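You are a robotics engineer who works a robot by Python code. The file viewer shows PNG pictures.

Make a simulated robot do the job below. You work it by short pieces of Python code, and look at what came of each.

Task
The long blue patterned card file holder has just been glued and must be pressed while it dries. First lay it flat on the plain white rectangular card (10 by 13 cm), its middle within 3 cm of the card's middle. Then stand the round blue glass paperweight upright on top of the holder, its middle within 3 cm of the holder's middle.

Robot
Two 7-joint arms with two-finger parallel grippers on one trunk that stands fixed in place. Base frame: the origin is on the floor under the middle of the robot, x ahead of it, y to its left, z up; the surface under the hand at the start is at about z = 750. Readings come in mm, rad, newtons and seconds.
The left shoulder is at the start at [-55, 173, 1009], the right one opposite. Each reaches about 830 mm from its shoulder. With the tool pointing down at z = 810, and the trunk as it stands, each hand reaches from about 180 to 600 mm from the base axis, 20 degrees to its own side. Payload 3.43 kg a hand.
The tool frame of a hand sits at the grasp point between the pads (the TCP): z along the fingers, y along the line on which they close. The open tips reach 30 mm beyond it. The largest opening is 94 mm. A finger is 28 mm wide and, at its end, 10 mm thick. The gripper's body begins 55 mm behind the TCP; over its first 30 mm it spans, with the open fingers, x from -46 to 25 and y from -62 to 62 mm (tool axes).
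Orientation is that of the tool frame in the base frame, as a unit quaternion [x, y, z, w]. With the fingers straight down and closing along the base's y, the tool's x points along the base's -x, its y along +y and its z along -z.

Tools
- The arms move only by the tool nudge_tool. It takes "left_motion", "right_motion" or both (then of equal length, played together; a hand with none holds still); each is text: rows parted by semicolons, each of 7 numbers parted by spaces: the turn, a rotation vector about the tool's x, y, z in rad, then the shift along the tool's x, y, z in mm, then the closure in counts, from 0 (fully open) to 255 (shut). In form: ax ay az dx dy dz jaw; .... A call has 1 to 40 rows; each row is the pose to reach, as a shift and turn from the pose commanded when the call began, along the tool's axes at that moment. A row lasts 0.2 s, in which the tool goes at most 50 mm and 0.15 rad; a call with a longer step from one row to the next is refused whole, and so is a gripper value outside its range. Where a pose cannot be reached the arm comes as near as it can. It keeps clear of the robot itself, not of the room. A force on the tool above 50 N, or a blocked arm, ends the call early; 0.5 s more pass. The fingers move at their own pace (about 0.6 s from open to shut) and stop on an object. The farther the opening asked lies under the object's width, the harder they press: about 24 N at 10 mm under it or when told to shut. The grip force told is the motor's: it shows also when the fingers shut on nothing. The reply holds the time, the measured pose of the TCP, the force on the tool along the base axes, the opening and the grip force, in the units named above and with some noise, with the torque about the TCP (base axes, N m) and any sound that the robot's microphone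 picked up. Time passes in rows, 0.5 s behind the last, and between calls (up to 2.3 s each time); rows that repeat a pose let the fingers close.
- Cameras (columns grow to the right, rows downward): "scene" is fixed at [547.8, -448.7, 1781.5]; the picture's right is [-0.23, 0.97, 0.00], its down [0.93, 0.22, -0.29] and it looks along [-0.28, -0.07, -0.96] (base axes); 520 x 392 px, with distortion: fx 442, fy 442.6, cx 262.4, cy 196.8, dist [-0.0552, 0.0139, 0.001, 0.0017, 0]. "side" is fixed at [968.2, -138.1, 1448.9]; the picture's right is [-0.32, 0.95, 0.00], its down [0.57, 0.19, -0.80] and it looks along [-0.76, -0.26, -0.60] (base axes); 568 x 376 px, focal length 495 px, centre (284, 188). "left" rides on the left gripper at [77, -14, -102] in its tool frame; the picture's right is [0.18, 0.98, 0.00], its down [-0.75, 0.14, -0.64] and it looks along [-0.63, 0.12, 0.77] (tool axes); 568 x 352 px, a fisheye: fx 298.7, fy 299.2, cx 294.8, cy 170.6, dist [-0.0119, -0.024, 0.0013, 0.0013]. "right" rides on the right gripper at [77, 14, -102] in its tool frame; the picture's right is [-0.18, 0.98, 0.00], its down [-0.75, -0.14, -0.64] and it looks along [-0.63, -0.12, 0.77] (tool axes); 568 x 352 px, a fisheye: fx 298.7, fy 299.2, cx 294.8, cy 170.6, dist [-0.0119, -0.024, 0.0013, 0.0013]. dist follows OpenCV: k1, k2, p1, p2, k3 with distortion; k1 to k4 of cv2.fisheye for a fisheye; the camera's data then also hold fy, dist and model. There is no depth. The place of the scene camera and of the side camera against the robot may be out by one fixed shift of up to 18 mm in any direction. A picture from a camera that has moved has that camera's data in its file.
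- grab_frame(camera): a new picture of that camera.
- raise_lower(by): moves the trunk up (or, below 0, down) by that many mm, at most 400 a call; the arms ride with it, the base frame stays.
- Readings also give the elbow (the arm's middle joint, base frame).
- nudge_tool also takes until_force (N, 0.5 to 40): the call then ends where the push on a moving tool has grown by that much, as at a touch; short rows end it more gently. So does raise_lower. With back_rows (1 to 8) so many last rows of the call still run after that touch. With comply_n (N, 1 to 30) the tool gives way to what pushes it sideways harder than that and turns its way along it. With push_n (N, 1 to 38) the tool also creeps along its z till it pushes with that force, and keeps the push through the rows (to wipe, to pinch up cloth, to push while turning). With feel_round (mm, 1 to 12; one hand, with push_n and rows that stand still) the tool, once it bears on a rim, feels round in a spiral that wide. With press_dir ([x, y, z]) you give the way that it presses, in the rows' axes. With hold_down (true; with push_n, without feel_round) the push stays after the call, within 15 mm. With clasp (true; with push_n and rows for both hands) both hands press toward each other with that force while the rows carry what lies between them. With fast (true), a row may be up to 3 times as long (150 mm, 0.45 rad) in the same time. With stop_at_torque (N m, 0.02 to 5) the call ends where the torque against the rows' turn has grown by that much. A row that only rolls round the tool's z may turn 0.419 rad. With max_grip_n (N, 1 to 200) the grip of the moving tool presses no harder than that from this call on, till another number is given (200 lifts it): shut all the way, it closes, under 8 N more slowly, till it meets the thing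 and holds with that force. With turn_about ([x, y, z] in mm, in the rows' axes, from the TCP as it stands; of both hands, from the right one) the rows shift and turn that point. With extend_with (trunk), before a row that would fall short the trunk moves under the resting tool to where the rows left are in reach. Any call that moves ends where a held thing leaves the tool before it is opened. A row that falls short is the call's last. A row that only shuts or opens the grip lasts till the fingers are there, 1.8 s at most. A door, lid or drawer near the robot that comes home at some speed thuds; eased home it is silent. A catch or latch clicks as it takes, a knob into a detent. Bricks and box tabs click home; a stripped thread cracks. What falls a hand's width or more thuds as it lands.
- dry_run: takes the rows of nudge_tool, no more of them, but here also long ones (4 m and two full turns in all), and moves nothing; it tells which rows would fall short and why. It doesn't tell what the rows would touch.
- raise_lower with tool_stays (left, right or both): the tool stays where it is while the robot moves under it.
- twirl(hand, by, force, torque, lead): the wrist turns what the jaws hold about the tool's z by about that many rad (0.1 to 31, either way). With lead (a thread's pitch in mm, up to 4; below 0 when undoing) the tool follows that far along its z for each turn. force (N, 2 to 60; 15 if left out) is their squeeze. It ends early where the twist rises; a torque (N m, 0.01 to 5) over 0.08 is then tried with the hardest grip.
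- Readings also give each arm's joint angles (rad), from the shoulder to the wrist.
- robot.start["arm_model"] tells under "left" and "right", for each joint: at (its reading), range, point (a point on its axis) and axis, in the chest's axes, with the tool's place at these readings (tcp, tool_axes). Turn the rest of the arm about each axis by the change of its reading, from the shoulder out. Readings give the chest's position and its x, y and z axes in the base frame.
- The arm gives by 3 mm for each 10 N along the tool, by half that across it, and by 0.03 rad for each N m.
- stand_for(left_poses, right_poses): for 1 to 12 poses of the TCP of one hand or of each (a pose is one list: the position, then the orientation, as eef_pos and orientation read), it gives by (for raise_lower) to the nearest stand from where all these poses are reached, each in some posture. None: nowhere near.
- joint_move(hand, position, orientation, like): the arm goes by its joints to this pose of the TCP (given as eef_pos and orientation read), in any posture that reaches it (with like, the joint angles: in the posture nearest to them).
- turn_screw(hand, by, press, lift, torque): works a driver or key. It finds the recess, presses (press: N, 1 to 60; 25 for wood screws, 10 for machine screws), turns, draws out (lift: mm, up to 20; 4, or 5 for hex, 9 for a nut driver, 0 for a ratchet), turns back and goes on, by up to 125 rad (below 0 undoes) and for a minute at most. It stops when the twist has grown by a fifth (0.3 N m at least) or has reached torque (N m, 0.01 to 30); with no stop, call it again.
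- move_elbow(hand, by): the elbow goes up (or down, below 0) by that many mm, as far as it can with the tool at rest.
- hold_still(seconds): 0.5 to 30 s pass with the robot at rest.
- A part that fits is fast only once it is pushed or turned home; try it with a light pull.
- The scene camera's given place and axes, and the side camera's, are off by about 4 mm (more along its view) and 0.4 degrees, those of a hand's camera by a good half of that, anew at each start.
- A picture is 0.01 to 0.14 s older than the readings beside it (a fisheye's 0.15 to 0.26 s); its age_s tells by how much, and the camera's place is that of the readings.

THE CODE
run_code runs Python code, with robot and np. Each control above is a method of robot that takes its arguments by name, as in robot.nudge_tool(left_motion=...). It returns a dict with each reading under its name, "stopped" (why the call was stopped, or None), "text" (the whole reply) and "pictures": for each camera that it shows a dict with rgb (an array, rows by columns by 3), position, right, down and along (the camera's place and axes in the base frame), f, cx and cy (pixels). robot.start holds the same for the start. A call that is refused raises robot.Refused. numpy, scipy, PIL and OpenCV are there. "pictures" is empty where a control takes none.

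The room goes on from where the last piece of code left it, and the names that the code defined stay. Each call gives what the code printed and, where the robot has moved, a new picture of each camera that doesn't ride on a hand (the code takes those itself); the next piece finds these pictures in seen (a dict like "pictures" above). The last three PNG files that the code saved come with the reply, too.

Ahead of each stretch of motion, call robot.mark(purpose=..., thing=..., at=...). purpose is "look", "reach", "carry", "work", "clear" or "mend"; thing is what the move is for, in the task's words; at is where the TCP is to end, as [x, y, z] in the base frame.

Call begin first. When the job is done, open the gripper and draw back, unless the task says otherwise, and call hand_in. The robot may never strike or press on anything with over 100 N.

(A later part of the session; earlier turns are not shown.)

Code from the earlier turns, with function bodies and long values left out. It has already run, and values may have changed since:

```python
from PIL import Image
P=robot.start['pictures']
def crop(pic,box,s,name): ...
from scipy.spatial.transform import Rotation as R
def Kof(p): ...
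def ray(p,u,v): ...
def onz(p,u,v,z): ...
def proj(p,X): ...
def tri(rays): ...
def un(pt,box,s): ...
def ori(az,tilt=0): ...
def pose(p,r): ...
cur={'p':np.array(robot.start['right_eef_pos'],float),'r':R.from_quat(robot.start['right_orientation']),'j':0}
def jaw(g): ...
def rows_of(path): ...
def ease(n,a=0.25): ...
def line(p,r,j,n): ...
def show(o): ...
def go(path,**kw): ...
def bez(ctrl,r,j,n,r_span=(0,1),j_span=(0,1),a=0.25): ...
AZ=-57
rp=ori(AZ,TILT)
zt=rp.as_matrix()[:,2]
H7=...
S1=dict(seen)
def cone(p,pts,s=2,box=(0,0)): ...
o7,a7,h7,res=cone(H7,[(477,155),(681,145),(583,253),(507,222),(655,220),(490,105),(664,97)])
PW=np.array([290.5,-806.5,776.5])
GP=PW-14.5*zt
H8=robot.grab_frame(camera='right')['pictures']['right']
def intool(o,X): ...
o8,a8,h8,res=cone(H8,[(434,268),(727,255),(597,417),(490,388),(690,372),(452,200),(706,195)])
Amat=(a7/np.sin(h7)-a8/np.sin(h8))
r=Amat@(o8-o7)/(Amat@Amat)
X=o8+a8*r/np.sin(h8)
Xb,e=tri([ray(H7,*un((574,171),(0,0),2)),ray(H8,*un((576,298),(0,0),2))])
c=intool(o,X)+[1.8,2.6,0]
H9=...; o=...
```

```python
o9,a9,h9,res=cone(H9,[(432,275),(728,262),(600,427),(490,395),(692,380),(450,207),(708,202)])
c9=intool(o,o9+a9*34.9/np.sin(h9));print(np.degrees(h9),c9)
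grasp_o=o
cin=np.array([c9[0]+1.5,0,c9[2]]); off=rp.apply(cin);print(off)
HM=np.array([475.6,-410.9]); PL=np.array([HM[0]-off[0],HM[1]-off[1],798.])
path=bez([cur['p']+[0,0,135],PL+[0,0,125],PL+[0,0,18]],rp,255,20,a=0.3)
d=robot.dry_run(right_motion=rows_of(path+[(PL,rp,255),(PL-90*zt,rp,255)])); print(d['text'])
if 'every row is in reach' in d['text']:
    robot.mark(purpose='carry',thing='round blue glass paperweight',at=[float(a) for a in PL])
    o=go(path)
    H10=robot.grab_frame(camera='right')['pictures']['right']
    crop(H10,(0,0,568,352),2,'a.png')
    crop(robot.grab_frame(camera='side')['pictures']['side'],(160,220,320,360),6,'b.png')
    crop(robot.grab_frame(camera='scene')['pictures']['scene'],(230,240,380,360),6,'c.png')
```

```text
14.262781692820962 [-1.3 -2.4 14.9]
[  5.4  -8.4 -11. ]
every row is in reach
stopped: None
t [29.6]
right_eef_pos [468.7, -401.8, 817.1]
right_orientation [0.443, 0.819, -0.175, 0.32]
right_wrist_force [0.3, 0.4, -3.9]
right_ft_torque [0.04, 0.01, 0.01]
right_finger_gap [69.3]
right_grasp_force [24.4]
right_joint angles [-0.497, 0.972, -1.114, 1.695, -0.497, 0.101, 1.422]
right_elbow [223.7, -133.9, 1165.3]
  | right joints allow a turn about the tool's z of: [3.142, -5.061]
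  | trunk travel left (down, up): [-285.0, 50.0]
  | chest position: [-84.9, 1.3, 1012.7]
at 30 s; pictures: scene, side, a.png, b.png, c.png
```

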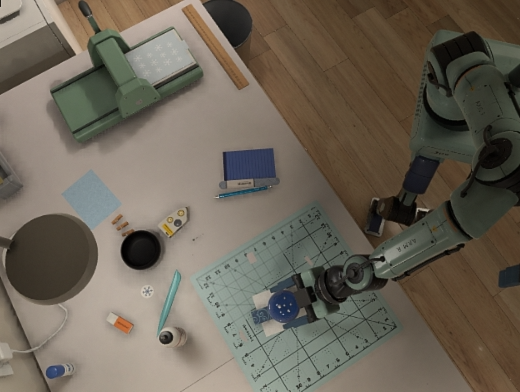

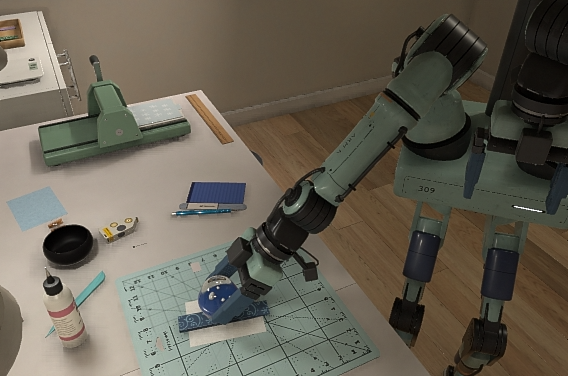

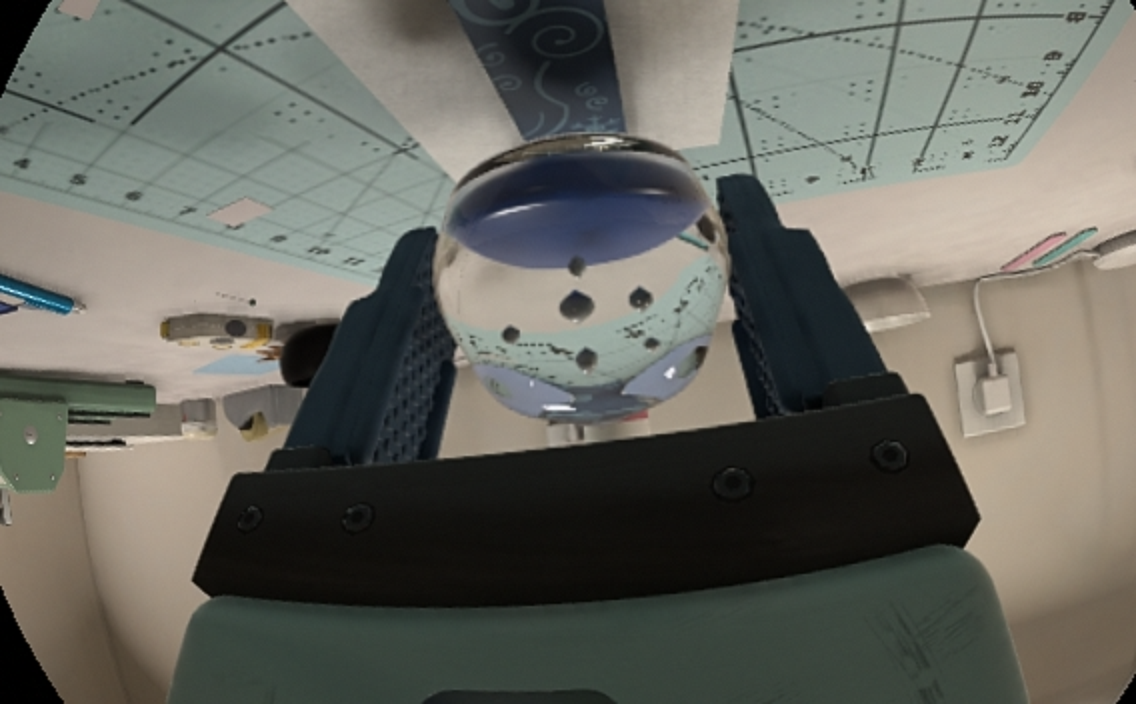

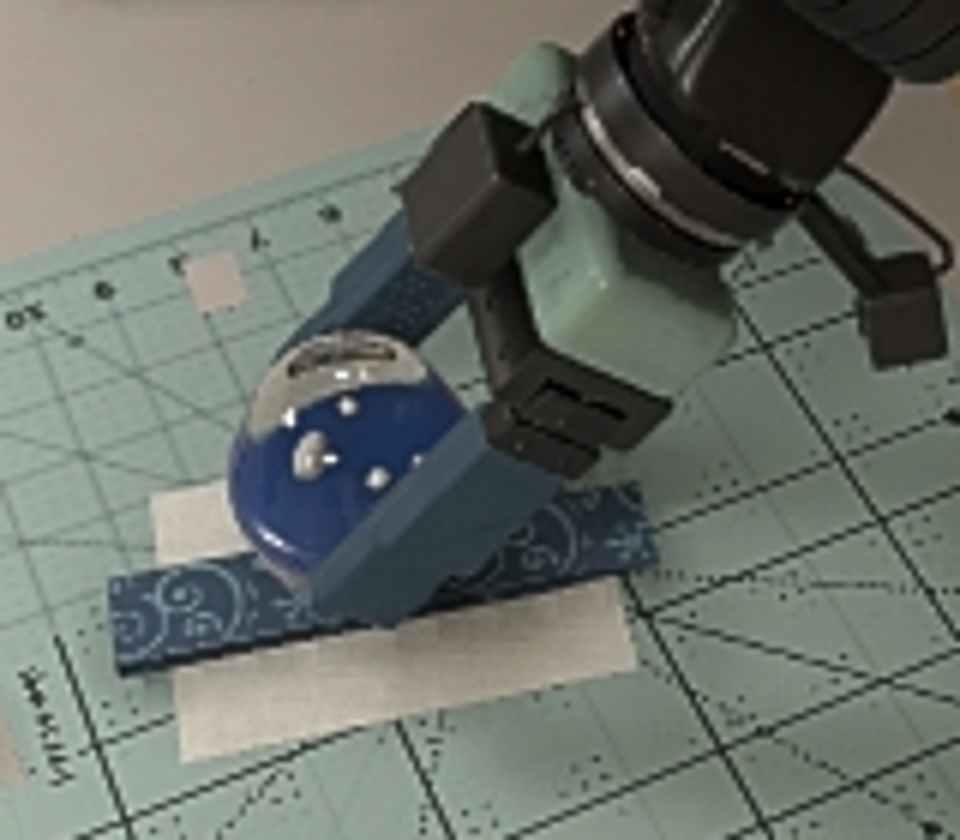

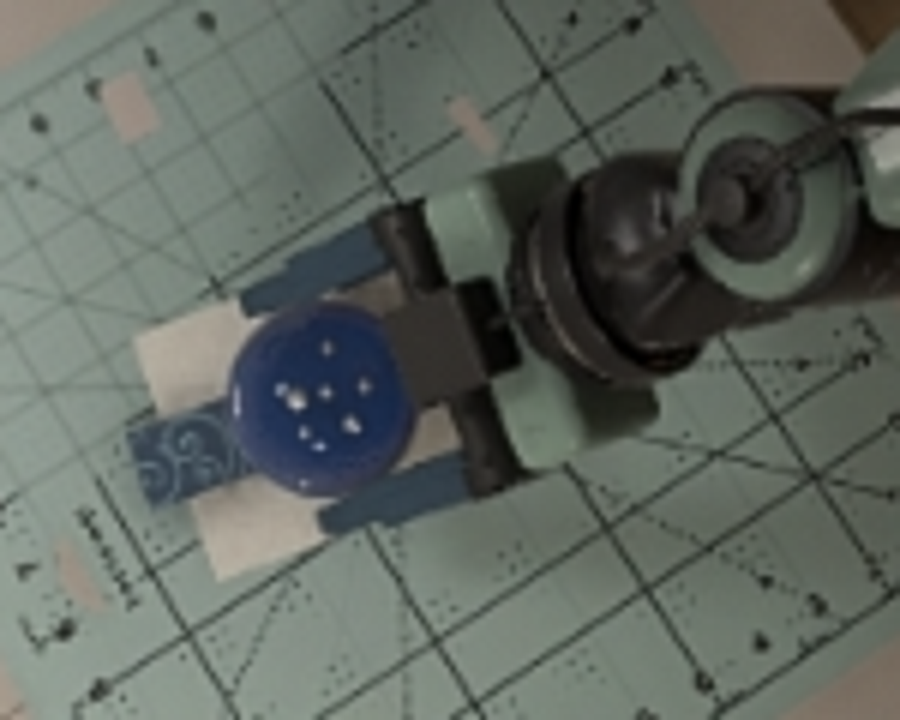

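```python
rf=ori(AZ)
cw=np.array(o['right_eef_pos'])+R.from_quat(o['right_orientation']).apply(c9)
print(cw)
for z in (758,760,762):
    E=np.array([rf.inv().apply(onz(H10,*un(q,(0,0),2),z)-cw) for q in [(448,0),(603,0),(525,139),(625,131)]]);print(z,E[:,:2].tolist())
hs=[(251.2,311.2),(314.7,288.7),(319.5,301),(255,324.3)]
hm=np.mean([onz(S1['scene'],*q,770) for q in hs],0)
pc=onz(seen['scene'],*un((323,400),(230,240),6),816); print(hm,pc,rf.inv().apply(pc-hm))
crop(S1['scene'],(240,270,330,345),10,'a.png')
```

```text
[ 472.7 -412.4  807.1]
758 [[49.50490182346453, -14.104681746075626], [39.04838943146555, 15.022886304299307], [-16.425584112990492, -14.232376776521386], [-22.46149945510601, 14.344125749744787]]
760 [[51.62419939586185, -13.379027942000766], [41.42460377025101, 15.032875045711332], [-12.686372881220876, -13.503585502410996], [-18.57398563507807, 14.370791654659415]]
762 [[53.7434969682592, -12.65337413792595], [43.800818109036484, 15.04286378712344], [-8.947161649451198, -12.774794228300701], [-14.686471815049972, 14.397457559574008]]
[ 485.6 -410.8  770. ] [ 489.3 -416.4  816. ] [ -6.8   0.1 -46. ]
at 30 s; pictures: a.png
```

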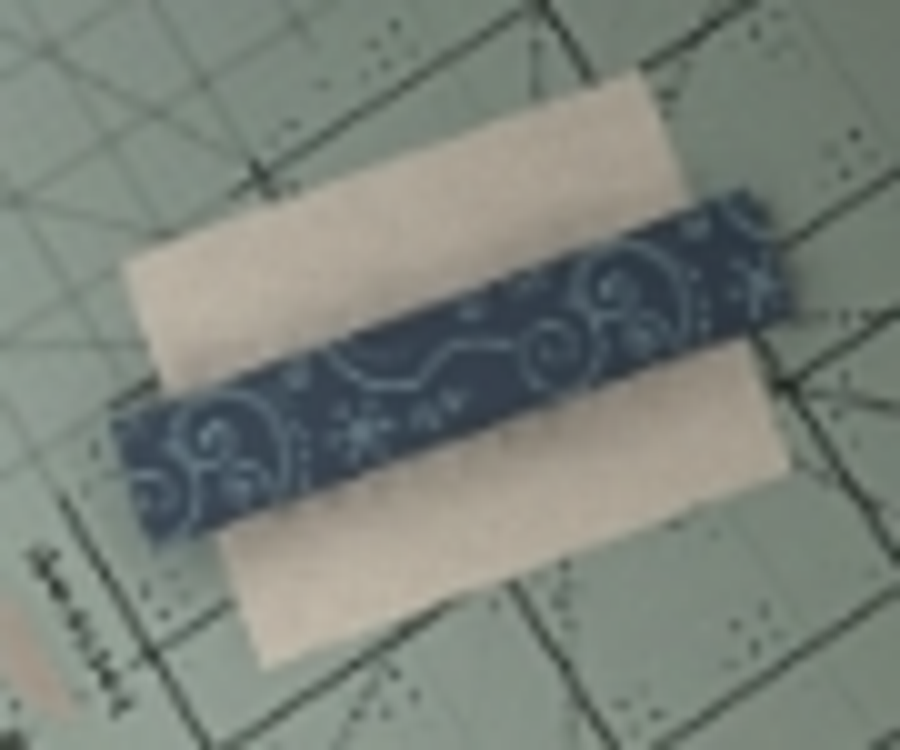

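```python
sh=rf.apply([4,0.3,0]);p0=cur['p'].copy();path=[]
for z in (812,808,804,801,799,797.5,796.5,795.5,794.5,793.5,792.5,791.5,790.5):
    p=p0+sh*min(1,(816-z)/12);p[2]=z;path.append((p,rp,255))
robot.mark(purpose='carry',thing='round blue glass paperweight',at=[float(p[0]),float(p[1]),796])
o=go(path,until_force=3.5)
H11=robot.grab_frame(camera='right')['pictures']['right']
crop(H11,(0,0,568,352),2,'a.png')
crop(robot.grab_frame(camera='side')['pictures']['side'],(160,220,320,360),6,'b.png')
```

```text
stopped: stopped in row 10 (right hand): the force on the tool changed by as much as was asked; the commanded pose now lies on the row's line, as far along as the tool got
t [32.0]
right_eef_pos [468.2, -399.3, 797.6]
right_orientation [0.443, 0.819, -0.175, 0.321]
right_wrist_force [-0.3, 0.0, -3.3]
right_ft_torque [0.04, -0.01, 0.03]
right_finger_gap [69.3]
right_grasp_force [23.8]
right_joint angles [-0.489, 1.031, -1.117, 1.693, -0.471, 0.065, 1.445]
right_elbow [234.2, -127.3, 1151.1]
  | right joints allow a turn about the tool's z of: [3.142, -5.236]
  | trunk travel left (down, up): [-285.0, 50.0]
  | chest position: [-85.1, 1.4, 1012.6]
  | stopped in row 10 (right hand): the force on the tool changed by as much as was asked; the commanded pose now lies on the row's line, as far along as the tool got
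at 32 s; pictures: scene, side, a.png, b.png
```

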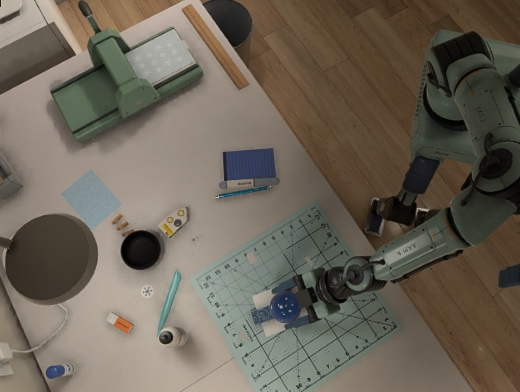

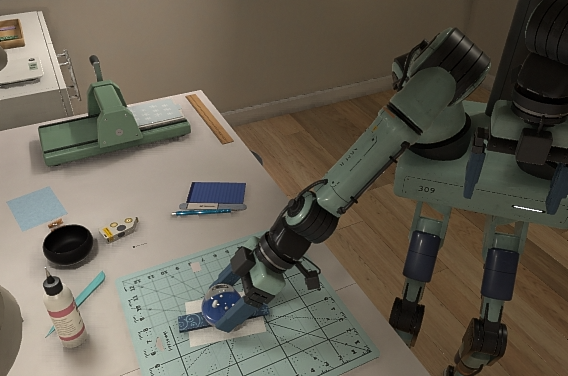

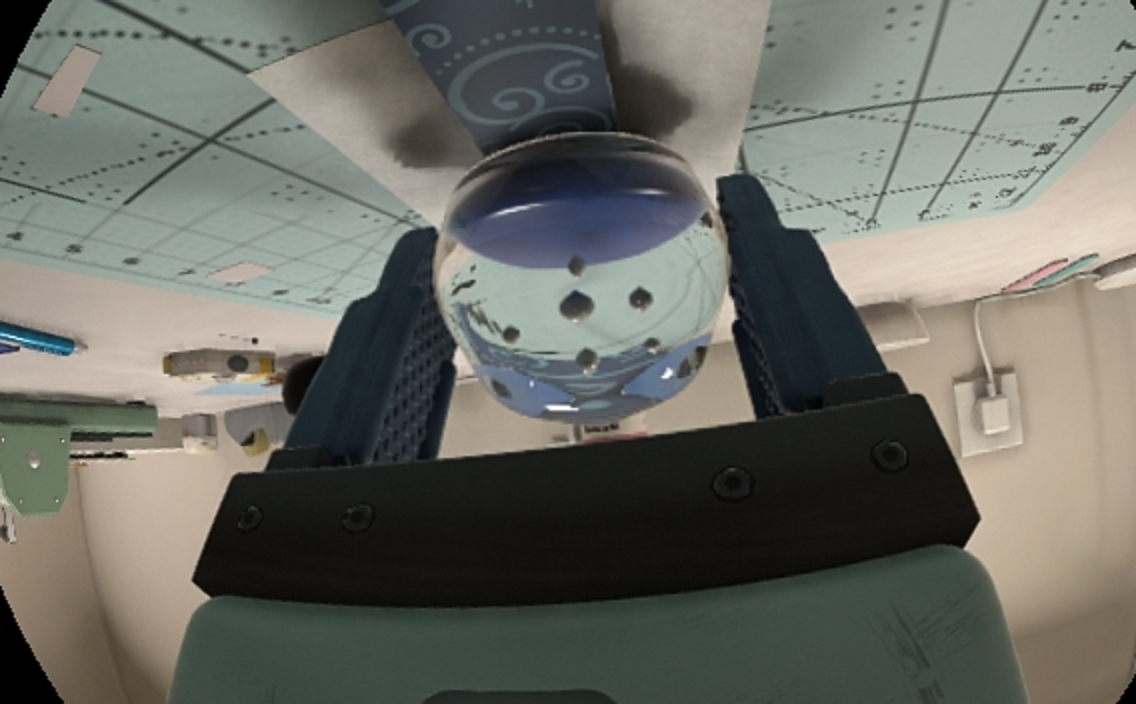

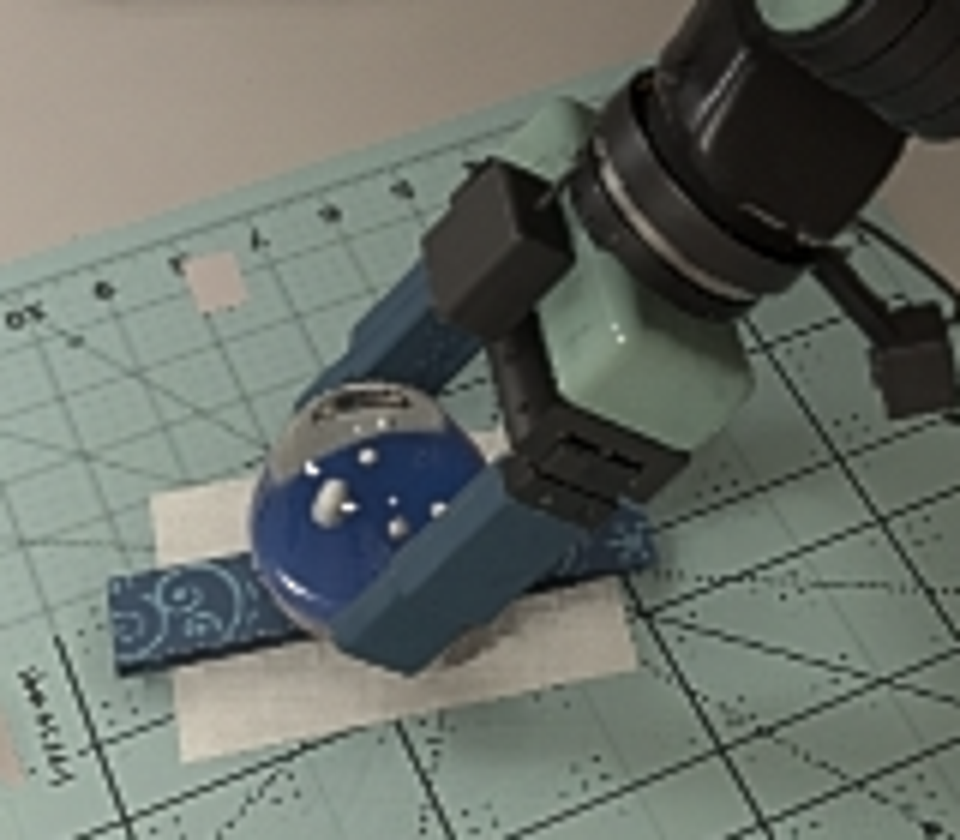

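```python
o=go([(cur['p']-[0,0,1.2],cur['r'],255)])
if o['right_wrist_force'][2]>-1.8:
    p0=cur['p'].copy();r0=cur['r']
    end=p0-95*zt+[0,0,65]
    pathA=[(p0,r0,jaw(90))]
    save=dict(cur);cur['j']=jaw(90)
    pathB=bez([p0-45*zt+[0,0,10],end],r0,0,10,a=0.35);cur.update(save)
    d=robot.dry_run(right_motion=rows_of(pathA+pathB));print(d['text'])
    if 'every row is in reach' in d['text']:
        robot.mark(purpose='clear',thing='round blue glass paperweight',at=[float(a) for a in end])
        o=go(pathA+pathB)
H12=robot.grab_frame(camera='right')['pictures']['right']
crop(H12,(0,0,568,352),2,'a.png')
crop(robot.grab_frame(camera='side')['pictures']['side'],(160,220,320,360),6,'b.png')
crop(robot.grab_frame(camera='scene')['pictures']['scene'],(230,240,380,360),6,'c.png')
```

```text
stopped: None
t [32.5]
right_eef_pos [468.3, -399.4, 797.6]
right_orientation [0.443, 0.819, -0.175, 0.321]
right_wrist_force [-0.8, 0.5, -1.4]
right_ft_torque [0.03, -0.03, 0.02]
right_finger_gap [69.3]
right_grasp_force [24.3]
right_joint angles [-0.489, 1.031, -1.117, 1.693, -0.471, 0.066, 1.445]
right_elbow [234.2, -127.3, 1151.1]
  | right joints allow a turn about the tool's z of: [3.142, -5.236]
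  | trunk travel left (down, up): [-285.0, 50.0]
  | chest position: [-85.1, 1.5, 1012.7]
every row is in reach
stopped: None
t [35.3]
right_eef_pos [433.9, -346.3, 930.0]
right_orientation [0.442, 0.819, -0.173, 0.321]
right_wrist_force [-0.2, 1.0, -0.1]
right_ft_torque [0.01, -0.03, 0.0]
right_finger_gap [93.1]
right_grasp_force [0.2]
right_joint angles [-0.911, 0.749, -1.326, 1.887, -0.506, 0.291, 1.344]
right_elbow [144.6, -105.0, 1256.2]
  | right joints allow a turn about the tool's z of: [2.618, -4.887]
  | trunk travel left (down, up): [-285.0, 50.0]
  | chest position: [-85.2, 1.5, 1012.6]
at 35 s; pictures: scene, side, a.png, b.png, c.png
```

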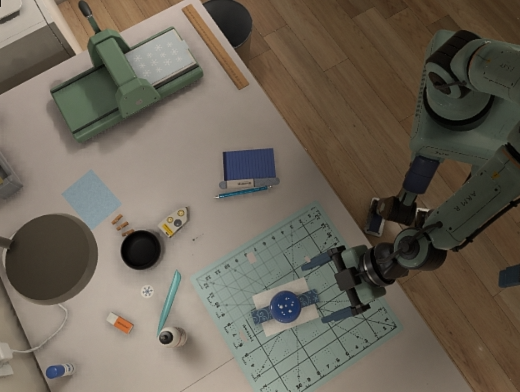

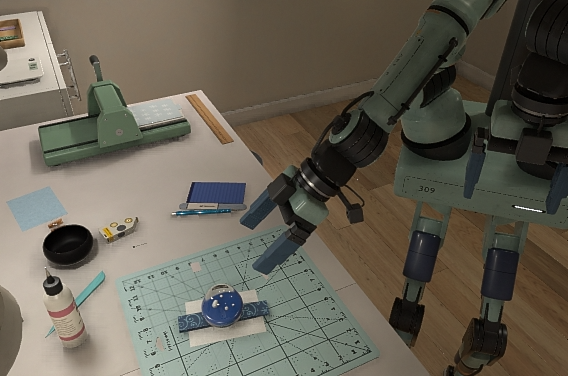

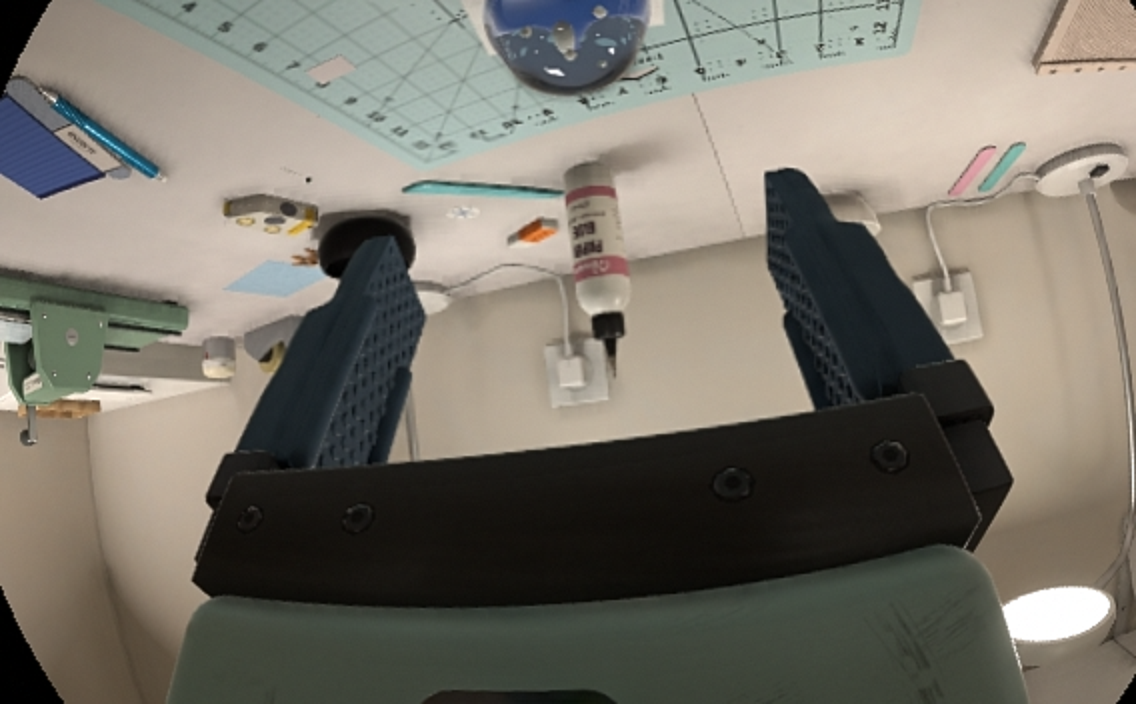

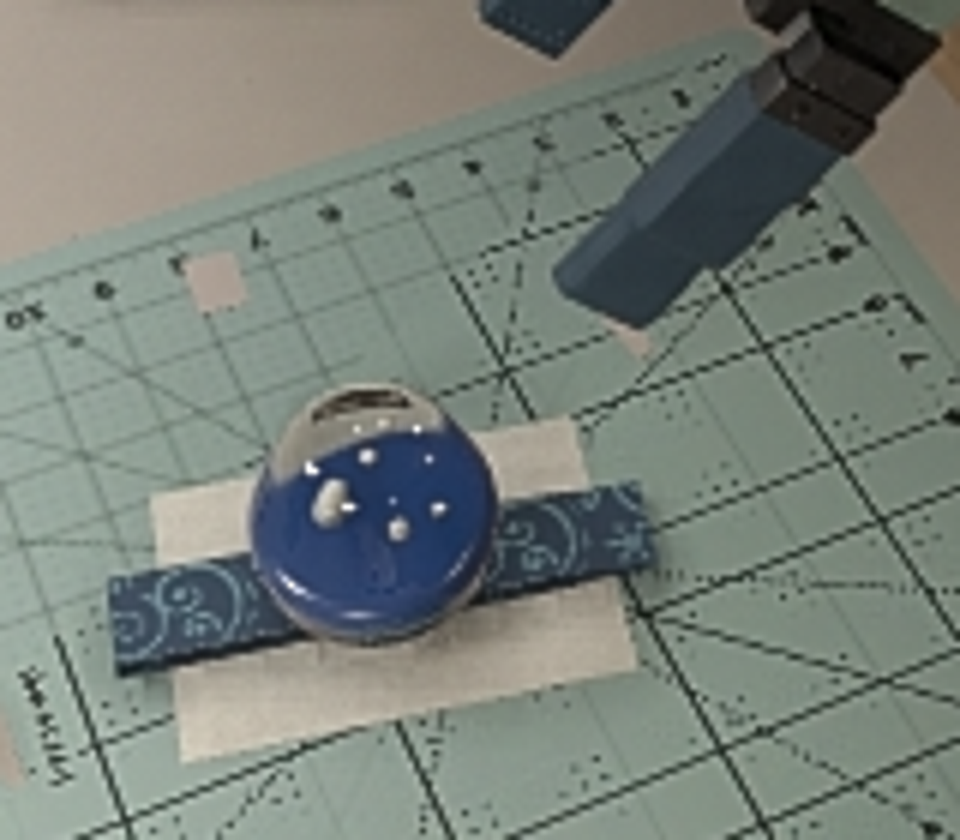

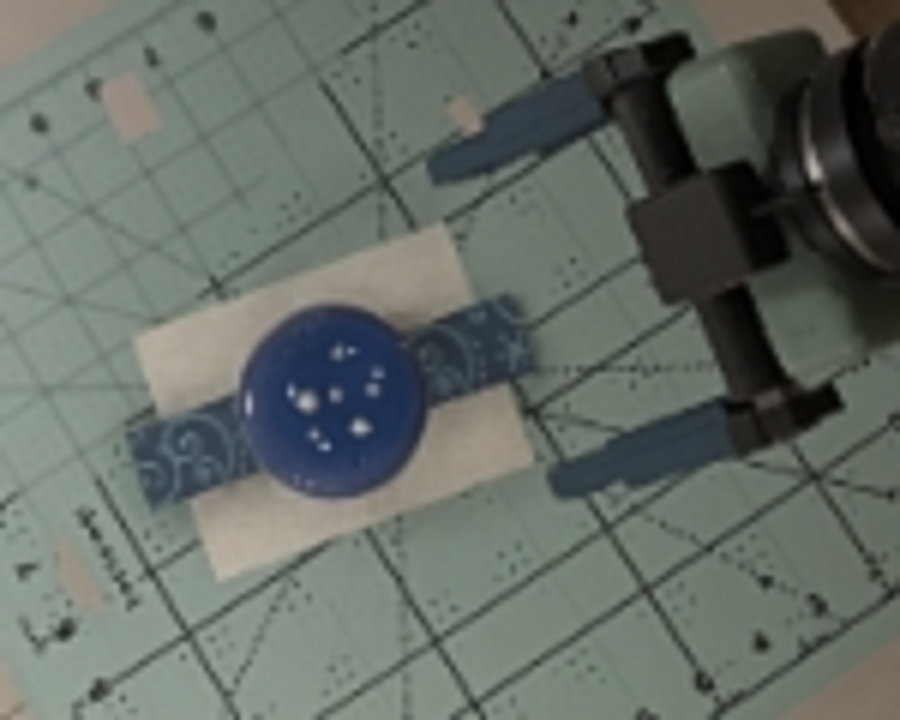

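```python
sc=seen['scene'];b=(230,240)
cm=np.mean([onz(sc,*un(q,b,6),762) for q in [(134,337),(444,222),(536,462),(219,582)]],0)
hm=np.mean([onz(sc,*un(q,b,6),769) for q in [(124,428),(510,292),(540,368),(154,508)]],0)
pm=onz(sc,*un((333,401),b,6),796)
print(cm,hm,pm,np.linalg.norm((hm-cm)[:2]),np.linalg.norm((pm-hm)[:2]))
D=np.abs(sc['rgb'].astype(int)-P['scene']['rgb'].astype(int)).max(2)
Image.fromarray(np.clip(D*4,0,255).astype('uint8')).resize((1040,784)).save('a.png')
```

```text
[ 484.9 -410.8  762. ] [ 485.1 -411.2  769. ] [ 487.7 -412.2  796. ] 0.5076495108265021 2.69388954072382
at 35 s; pictures: a.png
```

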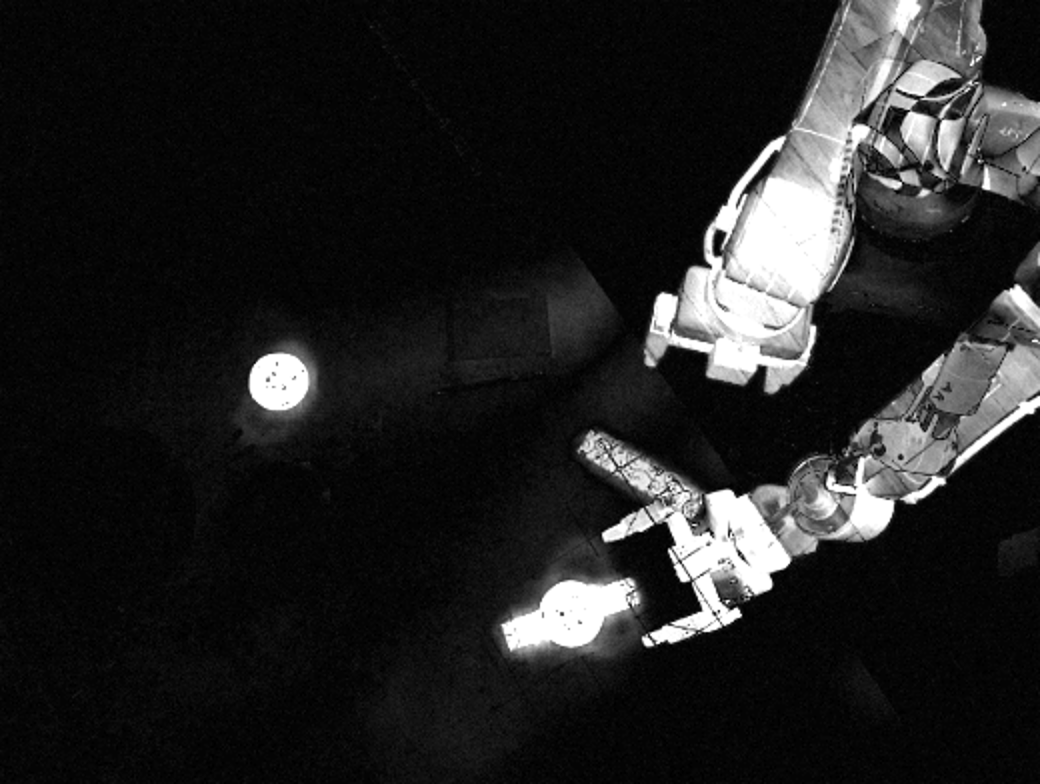

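Request:
hand_in()

```text
Handed in.
```

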